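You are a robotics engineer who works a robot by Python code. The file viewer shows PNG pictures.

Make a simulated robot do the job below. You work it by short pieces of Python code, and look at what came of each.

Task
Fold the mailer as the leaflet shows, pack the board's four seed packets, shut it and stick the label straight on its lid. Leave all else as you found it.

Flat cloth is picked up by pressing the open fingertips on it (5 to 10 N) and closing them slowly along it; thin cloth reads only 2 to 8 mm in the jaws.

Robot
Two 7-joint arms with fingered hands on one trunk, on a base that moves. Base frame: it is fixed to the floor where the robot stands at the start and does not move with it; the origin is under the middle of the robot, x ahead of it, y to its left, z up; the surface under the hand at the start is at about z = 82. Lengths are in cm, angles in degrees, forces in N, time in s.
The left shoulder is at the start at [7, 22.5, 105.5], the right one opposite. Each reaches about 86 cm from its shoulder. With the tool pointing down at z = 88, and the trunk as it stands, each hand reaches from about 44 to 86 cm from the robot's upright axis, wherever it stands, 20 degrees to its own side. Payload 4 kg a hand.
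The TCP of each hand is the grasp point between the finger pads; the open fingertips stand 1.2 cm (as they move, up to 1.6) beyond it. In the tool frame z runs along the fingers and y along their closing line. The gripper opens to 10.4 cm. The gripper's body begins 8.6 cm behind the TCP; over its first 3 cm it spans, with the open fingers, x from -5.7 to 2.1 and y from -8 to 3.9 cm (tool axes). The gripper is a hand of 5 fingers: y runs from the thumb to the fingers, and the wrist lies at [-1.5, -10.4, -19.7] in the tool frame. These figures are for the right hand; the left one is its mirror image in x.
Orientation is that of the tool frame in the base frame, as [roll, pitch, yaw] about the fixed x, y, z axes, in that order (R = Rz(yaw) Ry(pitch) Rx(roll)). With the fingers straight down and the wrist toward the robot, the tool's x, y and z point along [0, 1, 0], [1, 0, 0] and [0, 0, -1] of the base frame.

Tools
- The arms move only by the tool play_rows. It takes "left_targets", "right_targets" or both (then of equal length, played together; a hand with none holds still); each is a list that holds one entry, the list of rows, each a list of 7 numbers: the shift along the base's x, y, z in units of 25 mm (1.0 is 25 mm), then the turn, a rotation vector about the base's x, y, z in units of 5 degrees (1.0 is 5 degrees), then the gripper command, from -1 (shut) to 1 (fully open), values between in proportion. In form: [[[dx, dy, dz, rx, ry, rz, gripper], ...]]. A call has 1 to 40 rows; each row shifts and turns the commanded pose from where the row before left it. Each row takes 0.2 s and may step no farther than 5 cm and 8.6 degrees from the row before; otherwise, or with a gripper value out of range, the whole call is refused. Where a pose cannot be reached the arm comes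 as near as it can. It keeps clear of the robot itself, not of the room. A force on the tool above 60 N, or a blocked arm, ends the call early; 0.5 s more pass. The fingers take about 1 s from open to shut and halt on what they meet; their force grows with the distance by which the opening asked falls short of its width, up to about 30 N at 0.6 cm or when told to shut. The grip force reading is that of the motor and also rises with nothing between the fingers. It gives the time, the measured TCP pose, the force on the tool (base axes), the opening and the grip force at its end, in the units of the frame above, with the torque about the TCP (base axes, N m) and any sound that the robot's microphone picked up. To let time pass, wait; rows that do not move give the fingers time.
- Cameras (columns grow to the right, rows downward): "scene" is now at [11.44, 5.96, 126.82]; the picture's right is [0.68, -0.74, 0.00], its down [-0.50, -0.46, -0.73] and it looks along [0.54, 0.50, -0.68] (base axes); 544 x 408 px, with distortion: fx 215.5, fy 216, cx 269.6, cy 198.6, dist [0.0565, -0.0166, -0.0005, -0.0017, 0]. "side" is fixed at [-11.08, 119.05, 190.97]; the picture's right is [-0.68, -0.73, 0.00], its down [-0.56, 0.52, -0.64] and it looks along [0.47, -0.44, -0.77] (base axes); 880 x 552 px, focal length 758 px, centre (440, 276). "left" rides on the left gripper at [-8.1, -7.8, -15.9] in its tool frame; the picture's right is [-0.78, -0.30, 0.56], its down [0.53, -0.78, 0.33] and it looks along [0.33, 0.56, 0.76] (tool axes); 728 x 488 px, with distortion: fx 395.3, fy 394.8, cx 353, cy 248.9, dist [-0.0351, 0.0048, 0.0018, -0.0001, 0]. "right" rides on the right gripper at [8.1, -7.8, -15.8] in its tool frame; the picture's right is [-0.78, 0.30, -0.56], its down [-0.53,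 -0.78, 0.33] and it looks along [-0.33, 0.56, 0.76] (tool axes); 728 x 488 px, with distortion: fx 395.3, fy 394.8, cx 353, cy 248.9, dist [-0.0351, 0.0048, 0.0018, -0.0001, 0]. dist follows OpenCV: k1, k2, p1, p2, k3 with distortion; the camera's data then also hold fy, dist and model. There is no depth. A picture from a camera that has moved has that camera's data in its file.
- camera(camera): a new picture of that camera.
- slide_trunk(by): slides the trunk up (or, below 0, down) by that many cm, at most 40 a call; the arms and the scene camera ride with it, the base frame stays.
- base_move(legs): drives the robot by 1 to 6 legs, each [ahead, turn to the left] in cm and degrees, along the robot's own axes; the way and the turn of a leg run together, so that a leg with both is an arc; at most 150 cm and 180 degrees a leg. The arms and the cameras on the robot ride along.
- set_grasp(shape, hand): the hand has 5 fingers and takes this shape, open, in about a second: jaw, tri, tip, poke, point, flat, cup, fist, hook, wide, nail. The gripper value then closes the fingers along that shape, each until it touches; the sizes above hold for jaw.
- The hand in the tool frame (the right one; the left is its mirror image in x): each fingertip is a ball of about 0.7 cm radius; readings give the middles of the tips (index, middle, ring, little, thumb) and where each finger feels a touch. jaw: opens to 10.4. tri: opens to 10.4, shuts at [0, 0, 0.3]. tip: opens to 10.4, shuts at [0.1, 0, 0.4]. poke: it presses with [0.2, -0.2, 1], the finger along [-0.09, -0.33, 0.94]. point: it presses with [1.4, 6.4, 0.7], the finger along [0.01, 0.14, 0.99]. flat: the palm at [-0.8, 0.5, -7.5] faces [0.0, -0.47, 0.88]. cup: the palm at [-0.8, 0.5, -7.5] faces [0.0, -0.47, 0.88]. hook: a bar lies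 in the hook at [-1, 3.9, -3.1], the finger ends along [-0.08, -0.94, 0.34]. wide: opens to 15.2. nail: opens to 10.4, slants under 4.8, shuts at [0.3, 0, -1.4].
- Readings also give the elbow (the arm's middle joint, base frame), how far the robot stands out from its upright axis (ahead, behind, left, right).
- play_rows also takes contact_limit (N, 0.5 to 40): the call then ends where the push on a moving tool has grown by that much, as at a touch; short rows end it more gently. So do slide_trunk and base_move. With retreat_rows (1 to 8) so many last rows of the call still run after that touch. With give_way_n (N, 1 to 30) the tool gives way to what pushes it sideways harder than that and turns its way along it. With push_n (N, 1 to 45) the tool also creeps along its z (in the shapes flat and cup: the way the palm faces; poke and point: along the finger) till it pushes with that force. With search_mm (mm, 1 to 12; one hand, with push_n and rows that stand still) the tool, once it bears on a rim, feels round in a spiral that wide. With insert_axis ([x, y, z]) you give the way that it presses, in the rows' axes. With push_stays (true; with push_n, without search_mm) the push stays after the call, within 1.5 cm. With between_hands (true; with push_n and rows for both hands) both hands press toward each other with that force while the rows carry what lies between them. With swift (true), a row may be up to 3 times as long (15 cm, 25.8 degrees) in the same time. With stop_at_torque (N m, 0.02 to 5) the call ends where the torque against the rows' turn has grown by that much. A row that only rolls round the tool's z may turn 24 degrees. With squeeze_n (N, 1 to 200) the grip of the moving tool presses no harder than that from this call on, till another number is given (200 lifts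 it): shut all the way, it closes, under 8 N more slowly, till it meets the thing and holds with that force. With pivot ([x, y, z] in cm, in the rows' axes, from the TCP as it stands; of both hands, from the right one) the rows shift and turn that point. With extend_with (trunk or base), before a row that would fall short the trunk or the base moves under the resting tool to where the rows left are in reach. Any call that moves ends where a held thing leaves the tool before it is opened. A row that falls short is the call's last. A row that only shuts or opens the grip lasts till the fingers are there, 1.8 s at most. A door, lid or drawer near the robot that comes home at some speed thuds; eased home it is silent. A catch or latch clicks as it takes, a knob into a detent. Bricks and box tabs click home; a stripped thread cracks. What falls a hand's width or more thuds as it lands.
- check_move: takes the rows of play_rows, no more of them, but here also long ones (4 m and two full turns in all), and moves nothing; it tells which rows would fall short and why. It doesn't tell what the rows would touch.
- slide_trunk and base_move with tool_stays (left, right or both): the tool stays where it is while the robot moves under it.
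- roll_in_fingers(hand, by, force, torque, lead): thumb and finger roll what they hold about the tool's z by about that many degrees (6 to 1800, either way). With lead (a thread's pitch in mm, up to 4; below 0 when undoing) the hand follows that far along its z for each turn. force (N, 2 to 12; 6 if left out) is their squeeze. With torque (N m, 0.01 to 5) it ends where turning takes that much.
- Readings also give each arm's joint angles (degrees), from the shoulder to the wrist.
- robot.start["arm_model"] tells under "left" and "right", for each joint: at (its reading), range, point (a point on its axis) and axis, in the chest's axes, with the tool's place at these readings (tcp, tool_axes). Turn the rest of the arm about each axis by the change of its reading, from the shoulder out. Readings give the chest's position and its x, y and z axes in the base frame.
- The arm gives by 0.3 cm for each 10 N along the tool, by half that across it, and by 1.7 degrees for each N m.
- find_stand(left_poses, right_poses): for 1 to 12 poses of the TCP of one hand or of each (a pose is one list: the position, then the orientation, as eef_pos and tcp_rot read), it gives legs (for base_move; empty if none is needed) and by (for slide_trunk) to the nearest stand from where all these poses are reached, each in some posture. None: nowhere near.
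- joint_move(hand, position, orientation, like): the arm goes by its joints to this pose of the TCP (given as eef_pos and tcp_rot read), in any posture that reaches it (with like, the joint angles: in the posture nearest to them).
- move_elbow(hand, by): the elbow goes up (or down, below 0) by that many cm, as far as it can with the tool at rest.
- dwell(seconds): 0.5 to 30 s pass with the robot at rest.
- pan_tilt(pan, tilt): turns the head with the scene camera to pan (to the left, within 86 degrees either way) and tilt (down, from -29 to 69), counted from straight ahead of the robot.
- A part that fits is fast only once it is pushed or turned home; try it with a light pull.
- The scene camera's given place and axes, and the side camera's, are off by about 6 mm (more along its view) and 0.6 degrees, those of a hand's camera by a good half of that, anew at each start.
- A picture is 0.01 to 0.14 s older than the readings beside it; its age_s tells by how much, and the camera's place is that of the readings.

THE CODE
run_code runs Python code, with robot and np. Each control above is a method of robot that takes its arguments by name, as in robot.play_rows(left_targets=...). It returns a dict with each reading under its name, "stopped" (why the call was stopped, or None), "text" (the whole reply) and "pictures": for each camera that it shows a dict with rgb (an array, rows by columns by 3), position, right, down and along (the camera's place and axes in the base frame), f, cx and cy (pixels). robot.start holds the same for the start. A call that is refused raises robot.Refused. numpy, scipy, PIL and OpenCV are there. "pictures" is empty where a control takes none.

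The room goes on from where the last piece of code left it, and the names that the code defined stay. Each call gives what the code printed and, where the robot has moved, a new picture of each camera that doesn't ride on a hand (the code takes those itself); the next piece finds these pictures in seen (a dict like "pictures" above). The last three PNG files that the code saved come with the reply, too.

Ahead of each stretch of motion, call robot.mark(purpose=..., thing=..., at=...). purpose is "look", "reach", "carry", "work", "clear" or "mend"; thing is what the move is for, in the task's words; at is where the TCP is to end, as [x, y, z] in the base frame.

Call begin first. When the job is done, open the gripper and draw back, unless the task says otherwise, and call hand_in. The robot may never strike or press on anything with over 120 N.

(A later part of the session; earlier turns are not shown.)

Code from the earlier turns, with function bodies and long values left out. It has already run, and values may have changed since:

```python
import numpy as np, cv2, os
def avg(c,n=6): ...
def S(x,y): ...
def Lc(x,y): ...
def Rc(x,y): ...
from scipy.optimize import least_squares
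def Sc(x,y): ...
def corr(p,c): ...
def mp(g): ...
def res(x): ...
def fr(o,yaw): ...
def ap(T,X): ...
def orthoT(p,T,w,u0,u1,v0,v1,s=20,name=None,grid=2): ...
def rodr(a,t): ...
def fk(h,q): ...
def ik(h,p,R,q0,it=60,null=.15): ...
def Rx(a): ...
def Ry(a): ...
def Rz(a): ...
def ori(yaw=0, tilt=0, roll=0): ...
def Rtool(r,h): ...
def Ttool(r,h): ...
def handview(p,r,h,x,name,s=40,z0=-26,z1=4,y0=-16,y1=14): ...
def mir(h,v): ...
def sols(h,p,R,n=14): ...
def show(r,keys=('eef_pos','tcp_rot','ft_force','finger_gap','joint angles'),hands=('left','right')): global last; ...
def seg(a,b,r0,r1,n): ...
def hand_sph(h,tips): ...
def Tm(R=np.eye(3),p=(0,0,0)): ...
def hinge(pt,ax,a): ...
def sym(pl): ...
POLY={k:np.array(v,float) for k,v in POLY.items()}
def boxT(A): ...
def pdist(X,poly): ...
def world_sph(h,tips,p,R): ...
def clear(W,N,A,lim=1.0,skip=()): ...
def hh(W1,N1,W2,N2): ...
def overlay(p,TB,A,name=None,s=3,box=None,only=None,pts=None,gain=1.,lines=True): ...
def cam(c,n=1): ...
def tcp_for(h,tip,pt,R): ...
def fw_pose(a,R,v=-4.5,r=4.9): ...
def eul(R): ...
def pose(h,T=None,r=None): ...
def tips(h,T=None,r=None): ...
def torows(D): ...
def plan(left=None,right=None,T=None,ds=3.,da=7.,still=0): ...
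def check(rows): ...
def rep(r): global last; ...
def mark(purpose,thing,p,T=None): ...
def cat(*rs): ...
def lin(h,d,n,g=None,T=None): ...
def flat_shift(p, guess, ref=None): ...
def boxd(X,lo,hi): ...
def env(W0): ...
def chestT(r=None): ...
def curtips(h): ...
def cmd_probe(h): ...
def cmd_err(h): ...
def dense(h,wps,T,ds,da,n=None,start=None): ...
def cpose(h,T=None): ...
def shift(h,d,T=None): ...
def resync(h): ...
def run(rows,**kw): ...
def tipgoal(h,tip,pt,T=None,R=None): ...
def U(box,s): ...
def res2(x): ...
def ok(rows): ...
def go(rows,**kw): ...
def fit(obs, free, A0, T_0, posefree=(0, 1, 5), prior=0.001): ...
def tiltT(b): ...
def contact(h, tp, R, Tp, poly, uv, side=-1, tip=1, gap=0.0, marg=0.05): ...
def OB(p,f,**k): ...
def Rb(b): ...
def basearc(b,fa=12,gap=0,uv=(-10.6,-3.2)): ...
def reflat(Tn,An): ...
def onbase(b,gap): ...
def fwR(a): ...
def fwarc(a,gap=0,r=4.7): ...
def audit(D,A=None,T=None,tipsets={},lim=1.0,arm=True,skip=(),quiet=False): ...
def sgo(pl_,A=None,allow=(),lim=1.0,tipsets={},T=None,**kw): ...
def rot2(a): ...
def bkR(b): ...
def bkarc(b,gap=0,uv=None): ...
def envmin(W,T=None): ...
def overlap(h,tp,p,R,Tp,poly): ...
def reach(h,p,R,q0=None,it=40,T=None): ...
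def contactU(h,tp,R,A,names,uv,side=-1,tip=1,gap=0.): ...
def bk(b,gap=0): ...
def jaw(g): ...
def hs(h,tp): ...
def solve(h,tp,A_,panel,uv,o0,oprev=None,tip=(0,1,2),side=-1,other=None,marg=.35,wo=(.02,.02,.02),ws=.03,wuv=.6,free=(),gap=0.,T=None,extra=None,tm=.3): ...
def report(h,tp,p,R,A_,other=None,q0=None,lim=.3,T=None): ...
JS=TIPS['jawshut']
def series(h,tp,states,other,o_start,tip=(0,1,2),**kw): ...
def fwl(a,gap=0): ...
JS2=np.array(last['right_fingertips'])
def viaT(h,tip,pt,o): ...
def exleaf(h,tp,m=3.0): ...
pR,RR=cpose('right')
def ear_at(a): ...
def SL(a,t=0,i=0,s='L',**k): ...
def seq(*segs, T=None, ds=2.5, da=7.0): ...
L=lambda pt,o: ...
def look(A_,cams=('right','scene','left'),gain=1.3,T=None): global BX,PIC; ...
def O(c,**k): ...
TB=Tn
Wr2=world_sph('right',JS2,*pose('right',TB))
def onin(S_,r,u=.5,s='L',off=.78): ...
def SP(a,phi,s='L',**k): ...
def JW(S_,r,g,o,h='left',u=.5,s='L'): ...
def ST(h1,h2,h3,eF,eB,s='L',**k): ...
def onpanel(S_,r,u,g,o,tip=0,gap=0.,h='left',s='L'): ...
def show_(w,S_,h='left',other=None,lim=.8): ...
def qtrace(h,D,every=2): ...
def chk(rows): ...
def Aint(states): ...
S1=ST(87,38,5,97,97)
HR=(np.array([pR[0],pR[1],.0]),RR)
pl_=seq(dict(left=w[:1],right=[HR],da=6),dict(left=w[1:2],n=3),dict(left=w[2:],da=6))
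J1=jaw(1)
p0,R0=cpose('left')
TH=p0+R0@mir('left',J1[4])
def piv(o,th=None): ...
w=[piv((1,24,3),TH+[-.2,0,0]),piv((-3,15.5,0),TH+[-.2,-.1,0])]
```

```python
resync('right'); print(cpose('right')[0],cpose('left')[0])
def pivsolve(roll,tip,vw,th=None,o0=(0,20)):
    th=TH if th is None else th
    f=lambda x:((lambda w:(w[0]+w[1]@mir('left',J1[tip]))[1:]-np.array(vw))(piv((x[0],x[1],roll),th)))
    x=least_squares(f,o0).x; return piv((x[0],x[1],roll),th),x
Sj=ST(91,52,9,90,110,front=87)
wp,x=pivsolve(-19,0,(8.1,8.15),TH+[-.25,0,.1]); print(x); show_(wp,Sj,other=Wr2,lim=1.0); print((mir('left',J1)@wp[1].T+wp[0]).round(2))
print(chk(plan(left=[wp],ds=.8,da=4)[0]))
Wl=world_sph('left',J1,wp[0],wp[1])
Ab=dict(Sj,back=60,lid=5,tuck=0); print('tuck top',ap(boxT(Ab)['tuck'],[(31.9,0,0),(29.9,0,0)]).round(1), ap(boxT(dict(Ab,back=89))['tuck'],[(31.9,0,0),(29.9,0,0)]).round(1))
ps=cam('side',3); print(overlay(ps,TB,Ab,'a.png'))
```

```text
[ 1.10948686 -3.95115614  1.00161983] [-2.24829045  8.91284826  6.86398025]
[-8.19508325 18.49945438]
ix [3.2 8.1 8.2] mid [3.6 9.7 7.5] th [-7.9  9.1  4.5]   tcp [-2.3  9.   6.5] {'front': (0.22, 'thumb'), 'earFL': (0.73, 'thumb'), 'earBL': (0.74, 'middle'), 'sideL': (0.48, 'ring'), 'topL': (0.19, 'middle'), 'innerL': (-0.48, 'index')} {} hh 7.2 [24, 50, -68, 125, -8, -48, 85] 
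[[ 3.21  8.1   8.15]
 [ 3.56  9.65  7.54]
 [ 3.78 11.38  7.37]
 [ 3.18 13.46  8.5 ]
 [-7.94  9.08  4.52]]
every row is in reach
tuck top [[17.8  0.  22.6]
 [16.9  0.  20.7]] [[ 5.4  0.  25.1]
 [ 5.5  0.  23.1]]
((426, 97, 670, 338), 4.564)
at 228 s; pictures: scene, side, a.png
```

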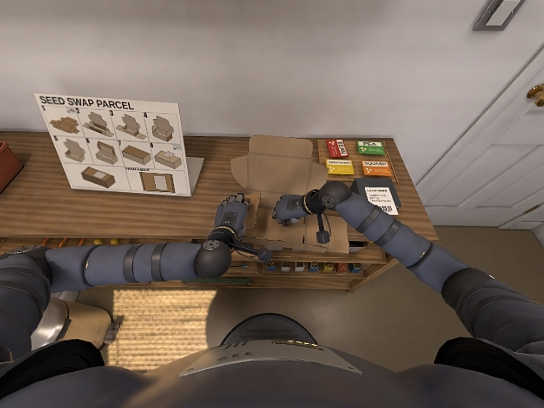

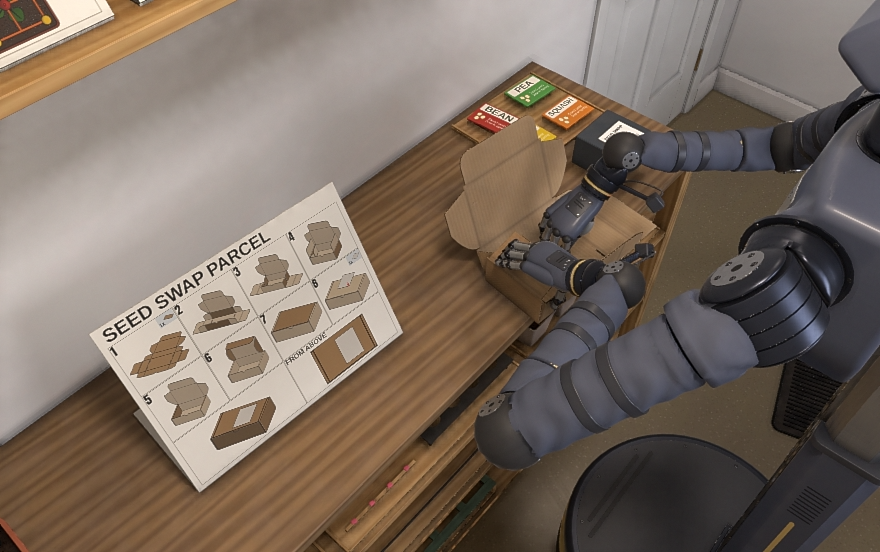

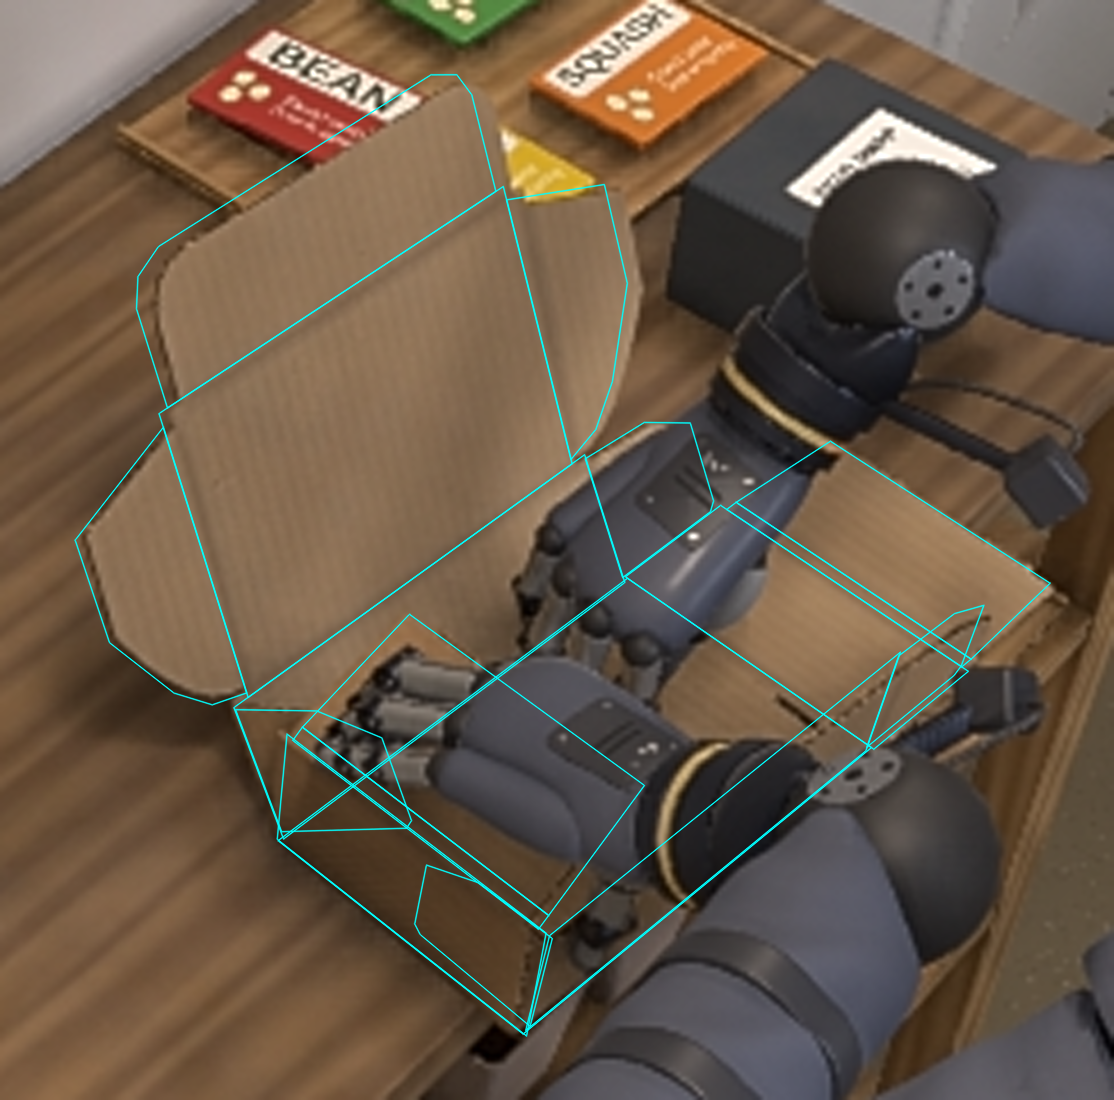

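```python
def hookR(b,o,gap=0.,v=-1.5,dep=2.4,lid=7):
    S_=dict(Sj,back=b,lid=lid,tuck=0); R=ori(*o); B=boxT(S_)['tuck']; top=ap(B,(31.9,v,0))
    p=np.array([top[0]+5,v,top[2]-dep+.9])
    for i in range(25):
        W,N=world_sph('right',JS,p,R); d=(pdist(ap(np.linalg.inv(B),W[:,:3]),POLY['tuck'])-W[:,3]).min(); p[0]-=d-gap
        if abs(d-gap)<.01: break
    return p,R
o=(66,3,0)
hk=[hookR(60,o,.9),hookR(68,o),hookR(78,o),hookR(88,o,lid=9)]
for x,b in zip(hk,(60,68,78,88)): report('right',JS,*x,dict(Sj,back=b,lid=7),Wl)
Ro=ori(*o); pR=cpose('right')[0]
up=[(np.array([1.2,-4.3,4]),RR),(np.array([3.5,-5.0,15]),ori(80,1,-4)),(np.array([9.5,-3.5,23.6]),ori(72,2,-1)),(np.array([15.5,-2,25.3]),Ro),(hk[0][0]+[0,0,3.4],Ro),hk[0]]
pl_=plan(right=up,ds=3.5); print(chk(pl_[0]))
audit({**pl_[1],'left':(np.tile(ap(TB,wp[0]),(len(pl_[1]['right'][0]),1)),np.tile(TB[:3,:3]@wp[1],(len(pl_[1]['right'][0]),1,1)),np.ones(len(pl_[1]['right'][0])))},dict(Sj,back=60,lid=7),tipsets={'left':jaw,'right':JS},lim=1.5)
print(chk(plan(right=up+hk[1:],ds=3.5)[0]))
```

```text
tcp [20.3 -1.5 21.3] {} {} hh 21.1 [63, 20, -49, 73, 70, -72, -22] 
   tcp [16.  -1.5 22.6] {'tuck': (0.0, 'thumb')} {} hh 18.6 [61, 25, -50, 86, 69, -73, -13] 
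   tcp [11.7 -1.5 23.4] {'tuck': (0.0, 'thumb')} {} hh 16.5 [60, 28, -51, 97, 68, -75, -5] 
   tcp [ 6.7 -1.5 23.5] {'tuck': (-0.63, 'thumb')} {} hh 14.3 [57, 31, -52, 108, 66, -76, 3] 
every row is in reach
rows 12 {'left front': (0.22, 'thumb', 0), 'left earFL': (0.73, 'thumb', 0), 'left earBL': (0.74, 'middle', 0), 'left sideL': (0.48, 'ring', 0), 'left topL': (0.19, 'middle', 0), 'left innerL': (-0.48, 'index', 0), 'right table': (0.0, 'index', 0), 'right base': (-0.16, 'index', 0), 'right tuck': (0.9, 'thumb', 12)}
every row is in reach
at 231 s; pictures: scene, side
```

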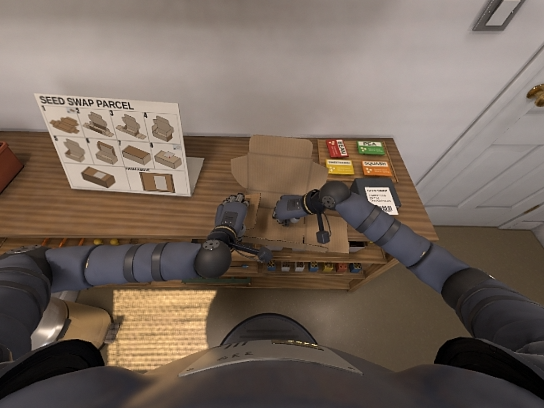

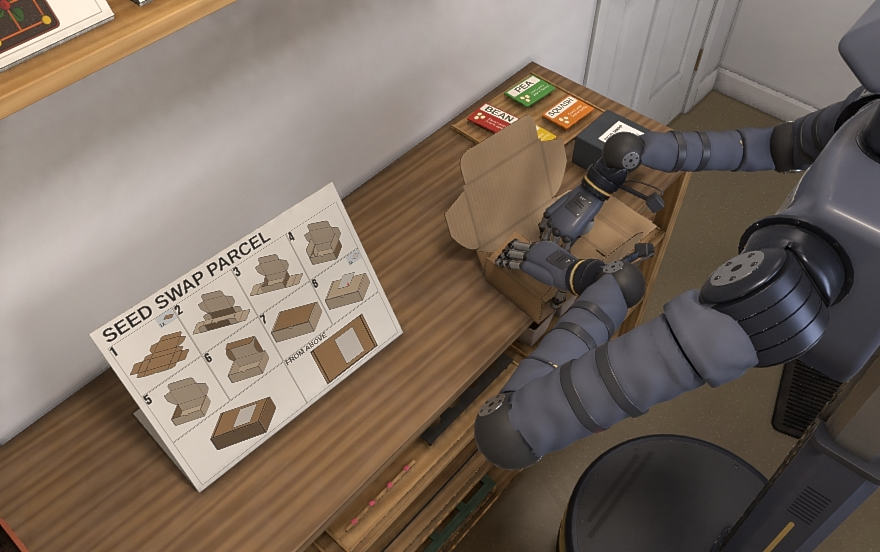

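```python
mark('work','mailer left inner wall',wp[0])
r=sgo(plan(left=[wp],ds=.8,da=4,still=2),None,tipsets={'left':jaw,'right':JS2}); print(tips('left',TB).round(1))
look(ST(91,56,12,90,114,front=87))
```

```text
rows 6 {}
t 234.5 stopped: None
  left tcp [-2.36  8.92  6.75] F [-0.9  2.7  5.9] gap 9.11 gripF 0.0 q [38, 52, -83, 126, -13, -50, 97]
  right tcp [ 1.06 -3.96  1.21] F [ 0.3 -0.5  4.9] gap 0.0 gripF 29.8 q [27, 31, -50, 102, 57, -60, -40]
  >> left_mean force: [-0.25, 2.53, 4.88] | left_touch: [[-0.63, 4.85, 0.88], -, -, -, [0.0, -5.0, 0.19]] | right_mean force: [-0.03, -1.41, 4.82] | left joints allow a turn about the tool's z of: [320.0, -110.0]
[[ 2.6  8.   8.1]
 [ 3.5  9.6  7.8]
 [ 3.6 11.4  7.6]
 [ 3.1 13.5  8.8]
 [-7.8  9.   4.9]]
{'right': ((0, 0, 728, 488), 1.786), 'scene': ((214, 117, 364, 267), 6), 'left': ((166, 0, 728, 488), 2.254)}
at 241 s; pictures: scene, side, a.png, b.png, c.png
```

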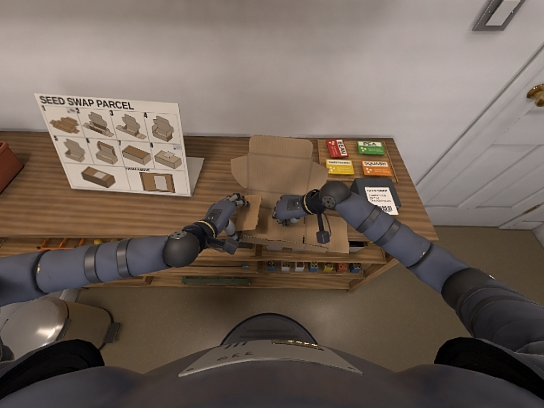

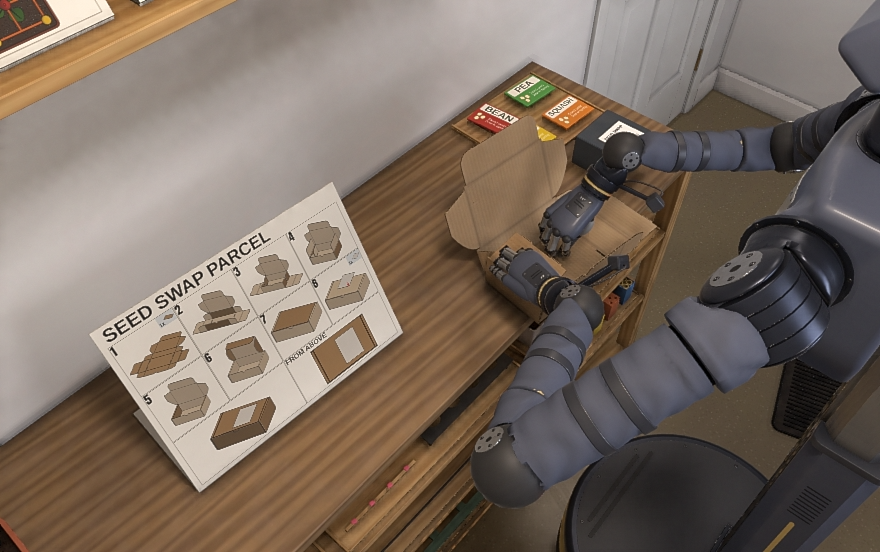

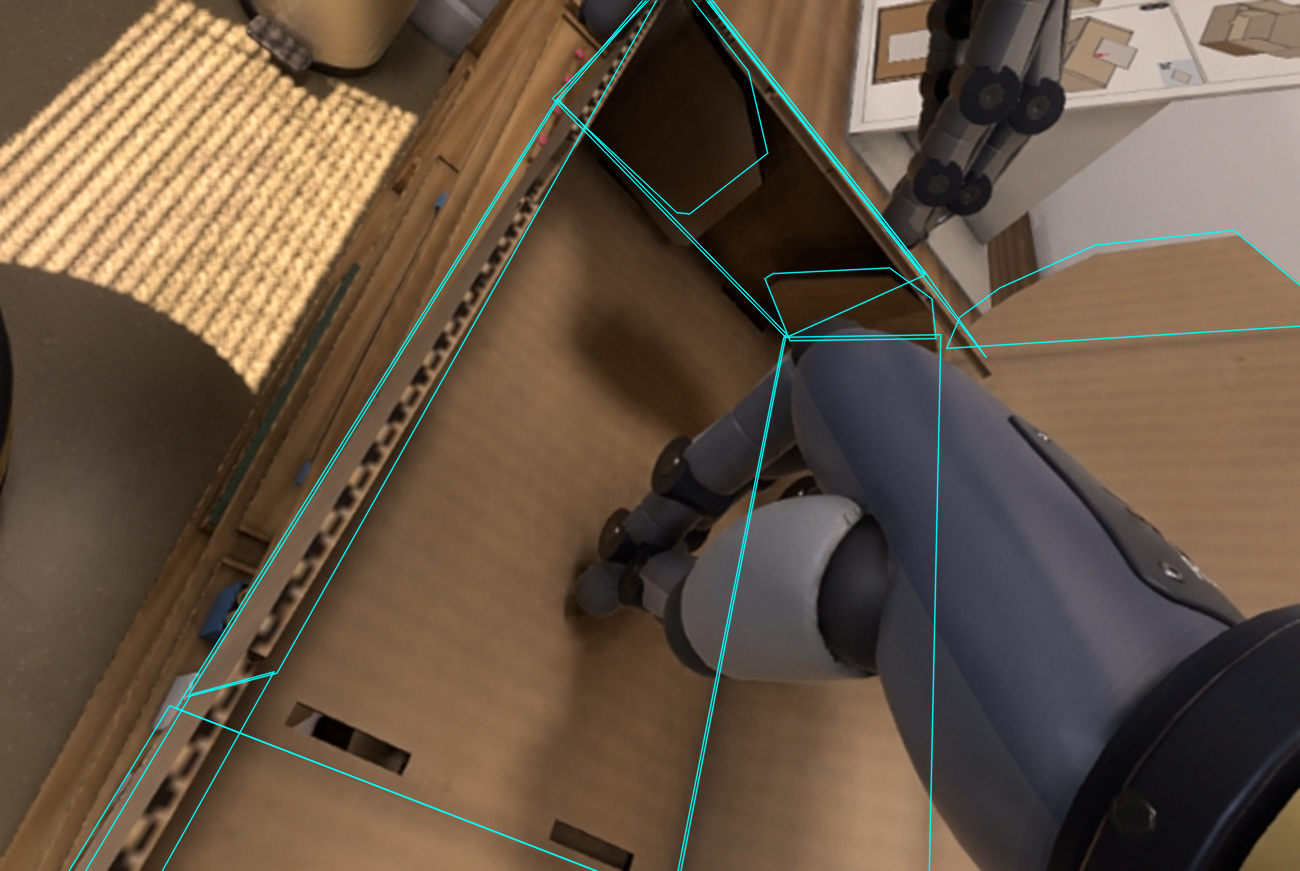

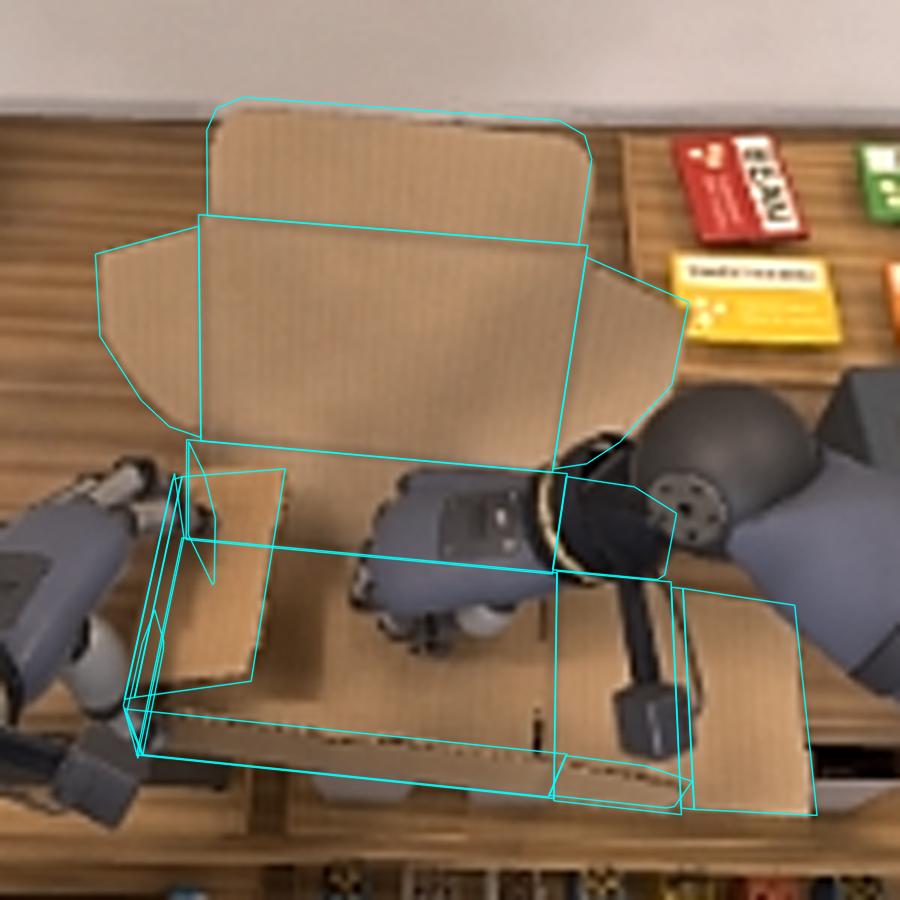

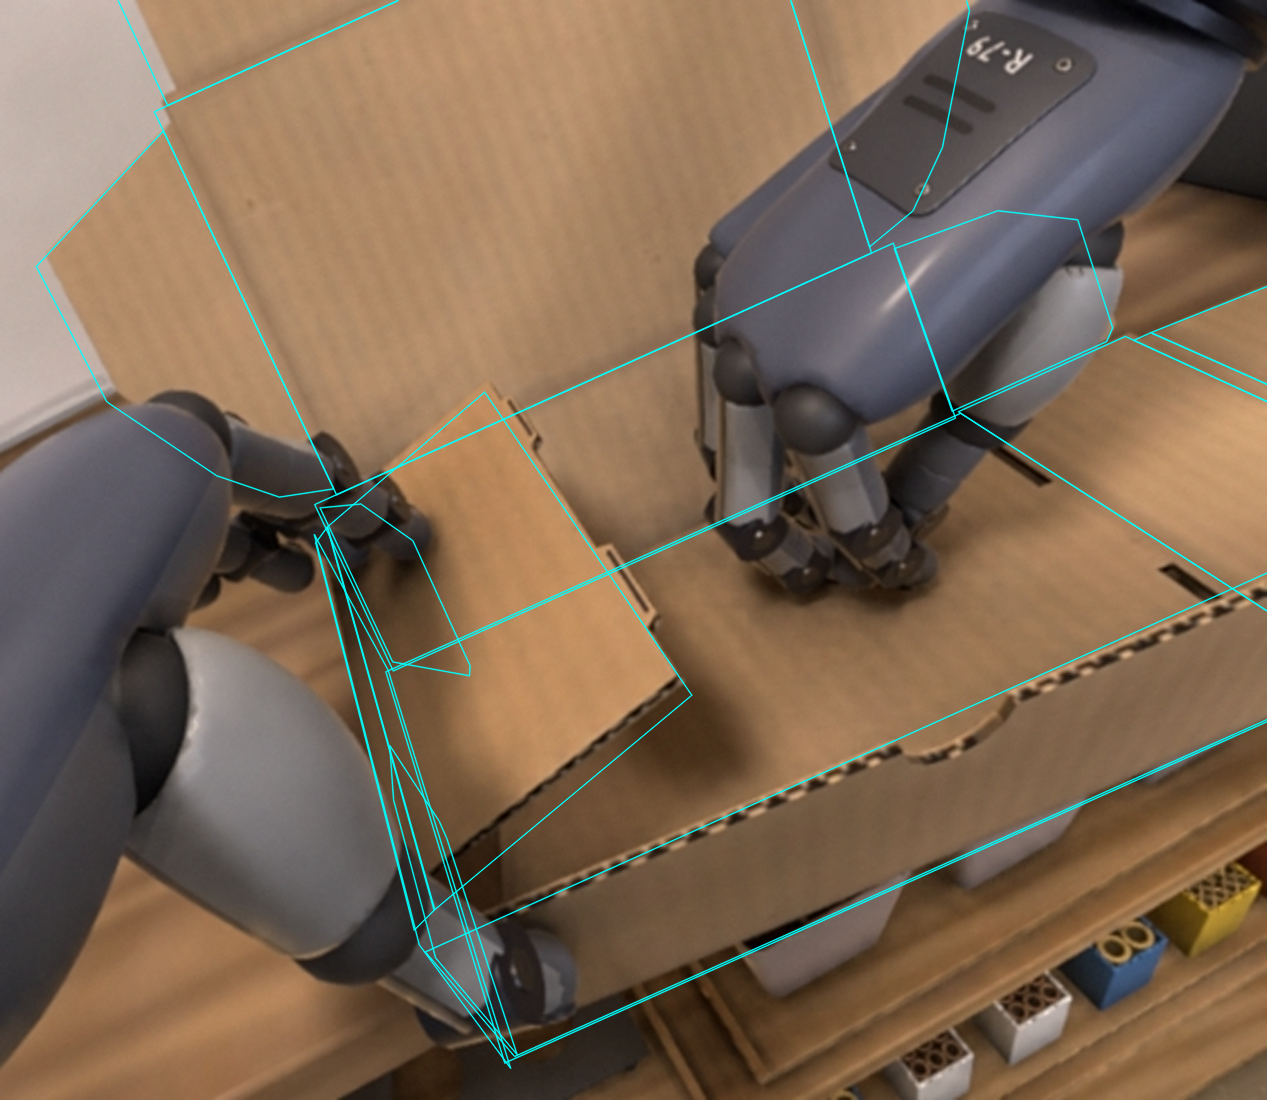

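```python
hk=[hookR(60,o,1.0,dep=3.0),hookR(68,o,dep=3.0),hookR(78,o,dep=3.0),hookR(88,o,dep=3.0,lid=9)]
up=[(np.array([1.2,-4.3,4]),RR),(np.array([3.5,-5.0,15]),ori(80,1,-4)),(np.array([9.5,-3.5,23.6]),ori(72,2,-1)),(np.array([15.5,-2,25.6]),Ro),(hk[0][0]+[0,0,4.0],Ro),hk[0]]
pl_=seq(dict(left=[(wp[0]+[.15,.05,-.4],wp[1])],n=2),dict(right=up,ds=3.2))
audit(pl_[1],dict(Sj,back=60,lid=7),tipsets={'left':jaw,'right':JS})
mark('reach','mailer back wall (by the lid)',hk[0][0])
r=sgo(pl_,None,tipsets={'left':jaw,'right':JS}); print(tips('left',TB).round(1))
look(ST(92,58,13,100,120,front=85,lid=7),cams=('side','scene','left'))
```

```text
rows 15 {'left front': (0.09, 'thumb', 2), 'left earFL': (0.54, 'thumb', 2), 'left earBL': (0.37, 'index', 2), 'left sideL': (0.21, 'ring', 2), 'left topL': (-0.15, 'middle', 2), 'left innerL': (-0.75, 'index', 2), 'right table': (0.0, 'index', 0), 'right base': (-0.16, 'index', 0)}
rows 15 {'right table': (0.0, 'index', 0)}
t 245.8 stopped: None
  left tcp [-2.16  8.94  6.54] F [-0.8  0.9  7.1] gap 8.96 gripF 0.1 q [37, 52, -83, 125, -13, -49, 97]
  right tcp [20.66 -1.46 20.67] F [-0.2 -0.9  0.1] gap 0.0 gripF 30.5 q [58, 17, -41, 74, 62, -74, -24]
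  >> left_touch: [[-0.61, 4.98, 0.93], -, -, -, [0.06, -4.96, 0.15]] | left joints allow a turn about the tool's z of: [320.0, -90.0] | right joints allow a turn about the tool's z of: [130.0, -60.0]
[[ 2.8  8.1  8.1]
 [ 3.7  9.6  7.7]
 [ 3.8 11.3  7.4]
 [ 3.3 13.5  8.6]
 [-7.5  9.1  4.7]]
{'side': ((428, 98, 670, 338), 4.583), 'scene': ((214, 118, 364, 267), 6), 'left': ((160, 0, 728, 488), 2.254)}
at 254 s; pictures: scene, side, a.png, b.png, c.png
```

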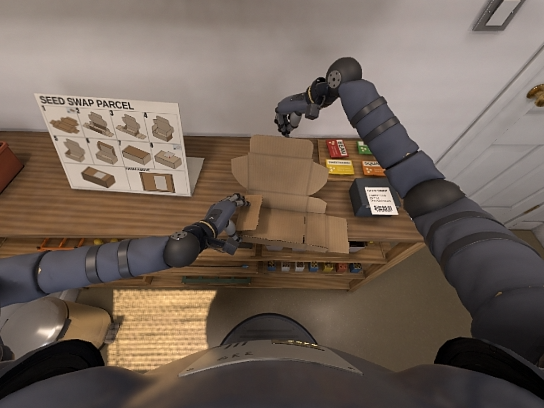

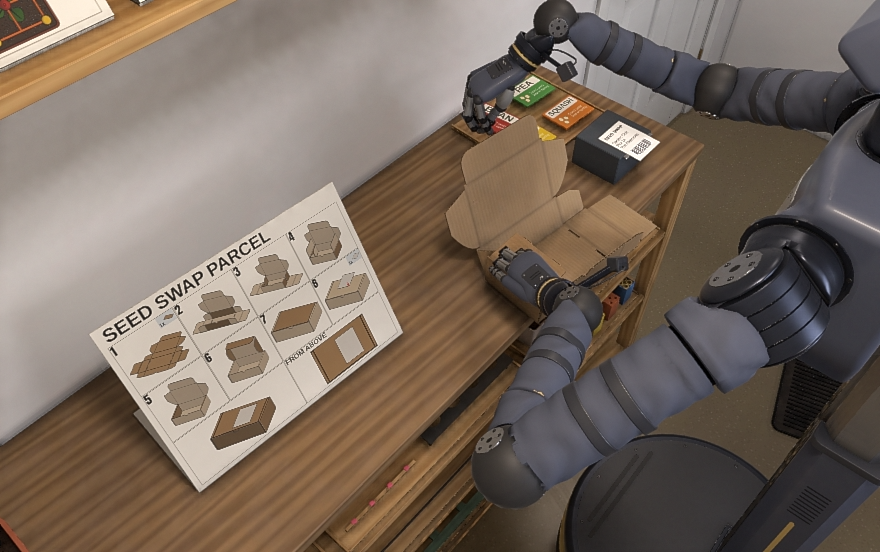

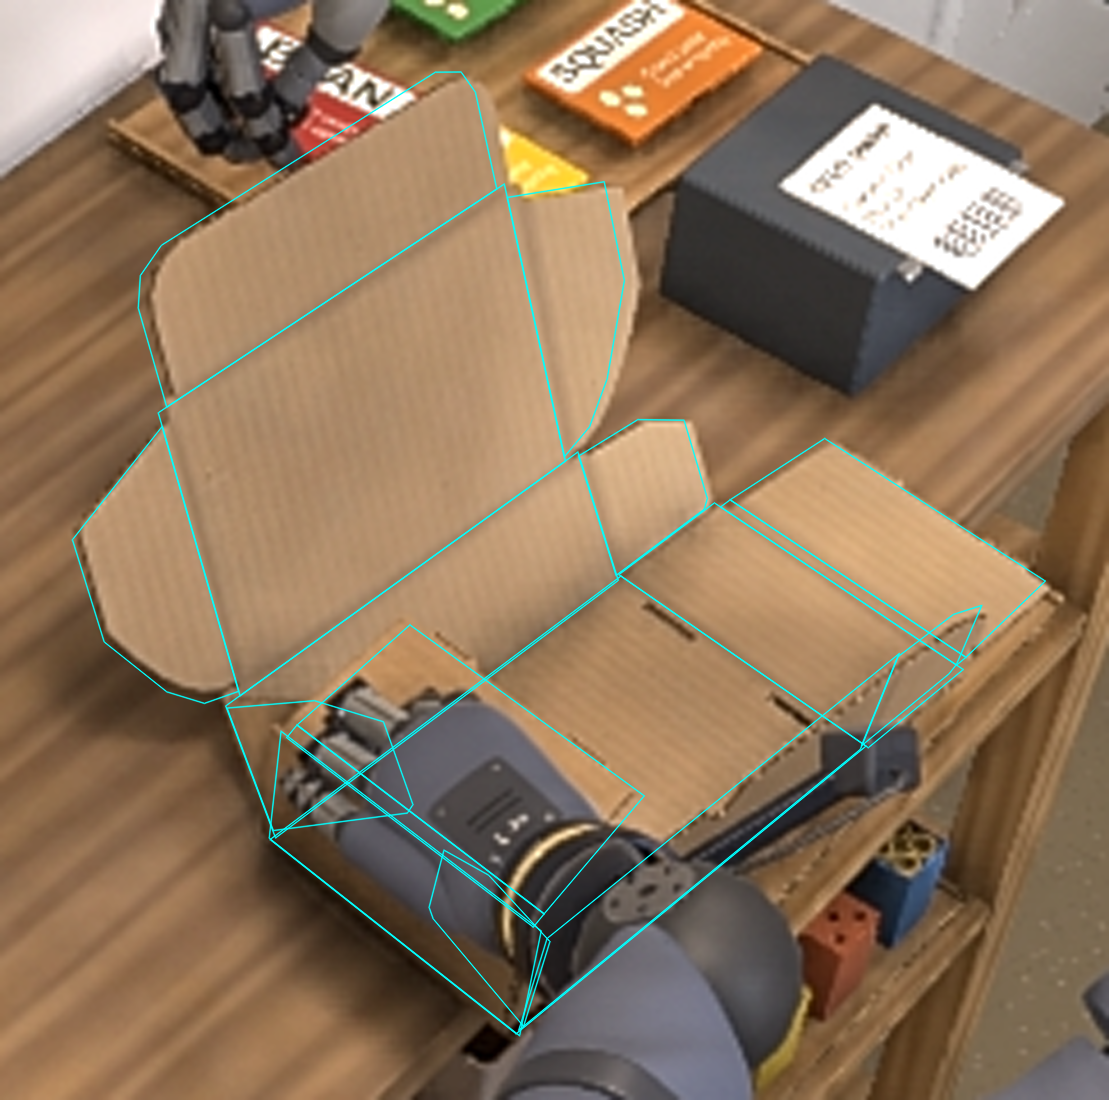

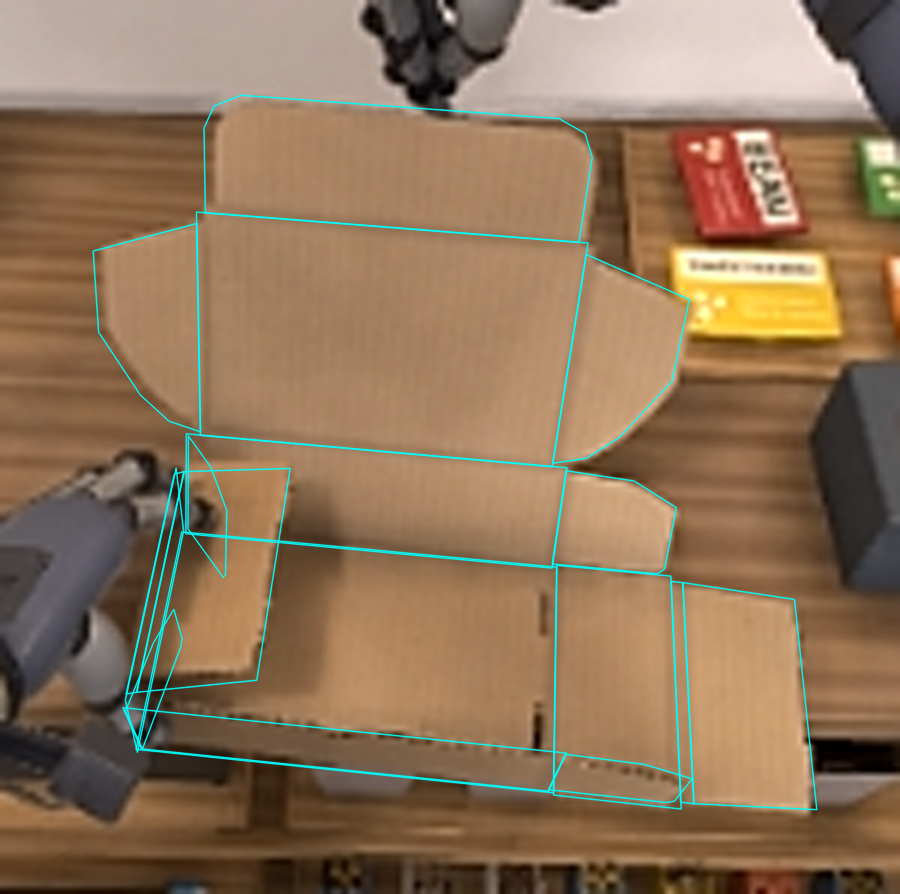

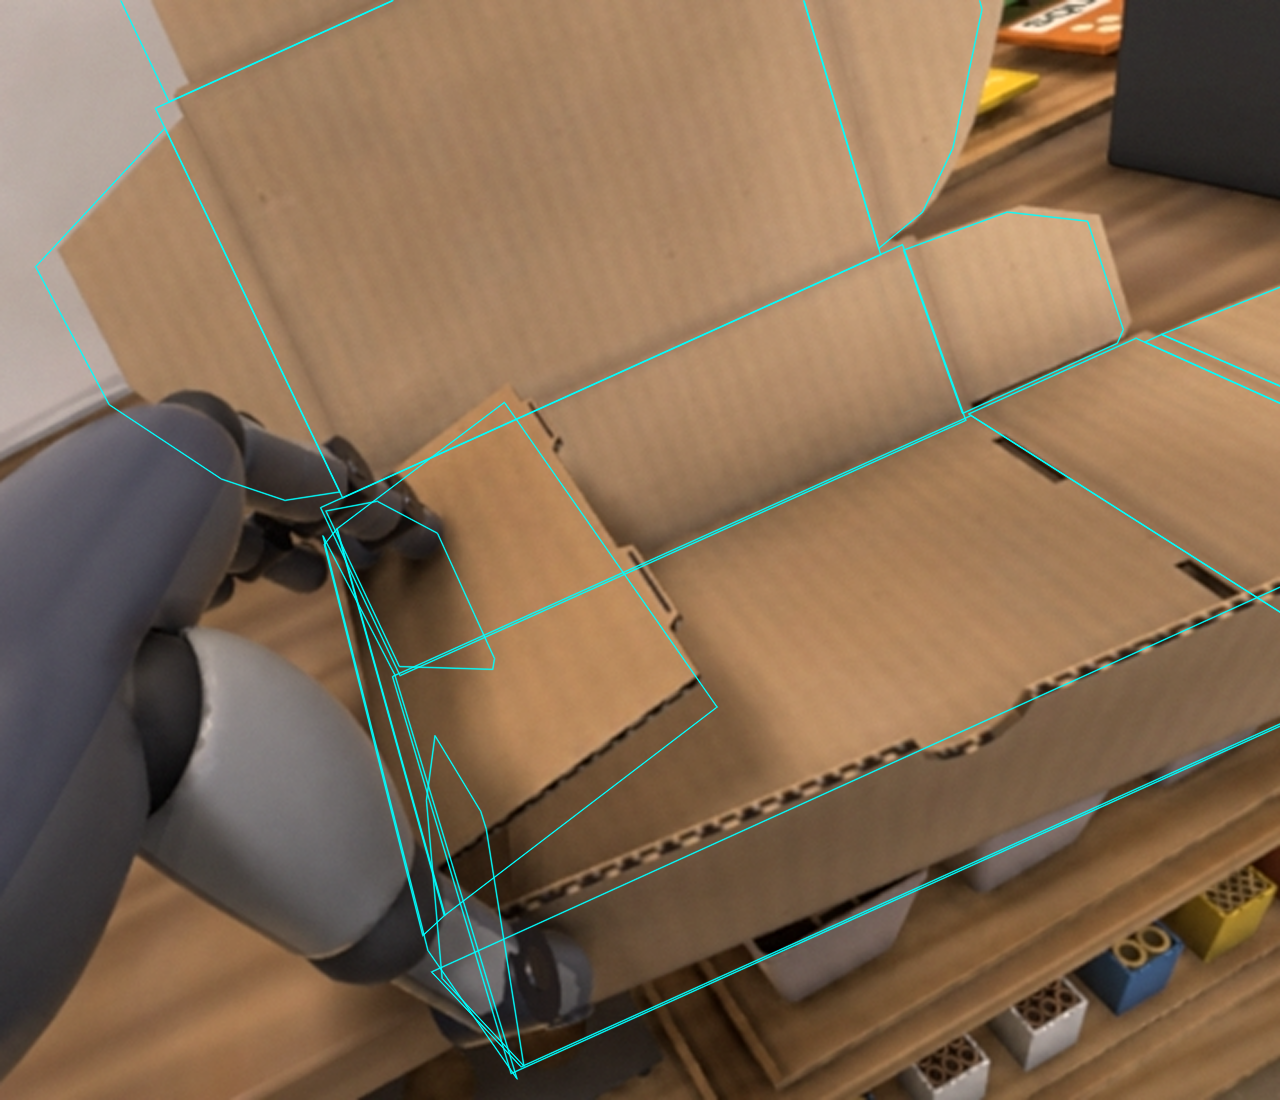

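```python
mark('work','mailer back wall (by the lid)',hk[-1][0])
r=sgo(plan(right=hk[1:],ds=1.6,still=1),None,tipsets={'left':jaw,'right':JS}); print(tips('left',TB).round(1))
look(ST(92,62,13,98,92,front=85,back=86,lid=11),cams=('side','right','left'))
```

```text
rows 9 {}
t 257.8 stopped: None
  left tcp [-1.99  8.98  6.23] F [-1.   0.   5.8] gap 8.99 gripF 0.1 q [37, 52, -83, 125, -13, -50, 97]
  right tcp [ 6.94 -1.42 22.8 ] F [ 0.6 -0.7 -0.1] gap 0.0 gripF 29.7 q [48, 26, -41, 110, 58, -83, -2]
  >> left_touch: [[-0.54, 4.72, 0.99], [1.5, 6.2, 1.15], -, -, [0.0, -4.99, 0.24]] | right joints allow a turn about the tool's z of: [70.0, -180.0]
[[ 2.7  8.1  7.5]
 [ 4.   9.7  7.5]
 [ 4.  11.4  7. ]
 [ 3.5 13.5  8.3]
 [-7.4  9.1  4.3]]
{'side': ((458, 120, 670, 338), 5.046), 'right': ((0, 105, 363, 488), 2.872), 'left': ((122, 0, 728, 486), 2.145)}
at 264 s; pictures: scene, side, a.png, b.png, c.png
```

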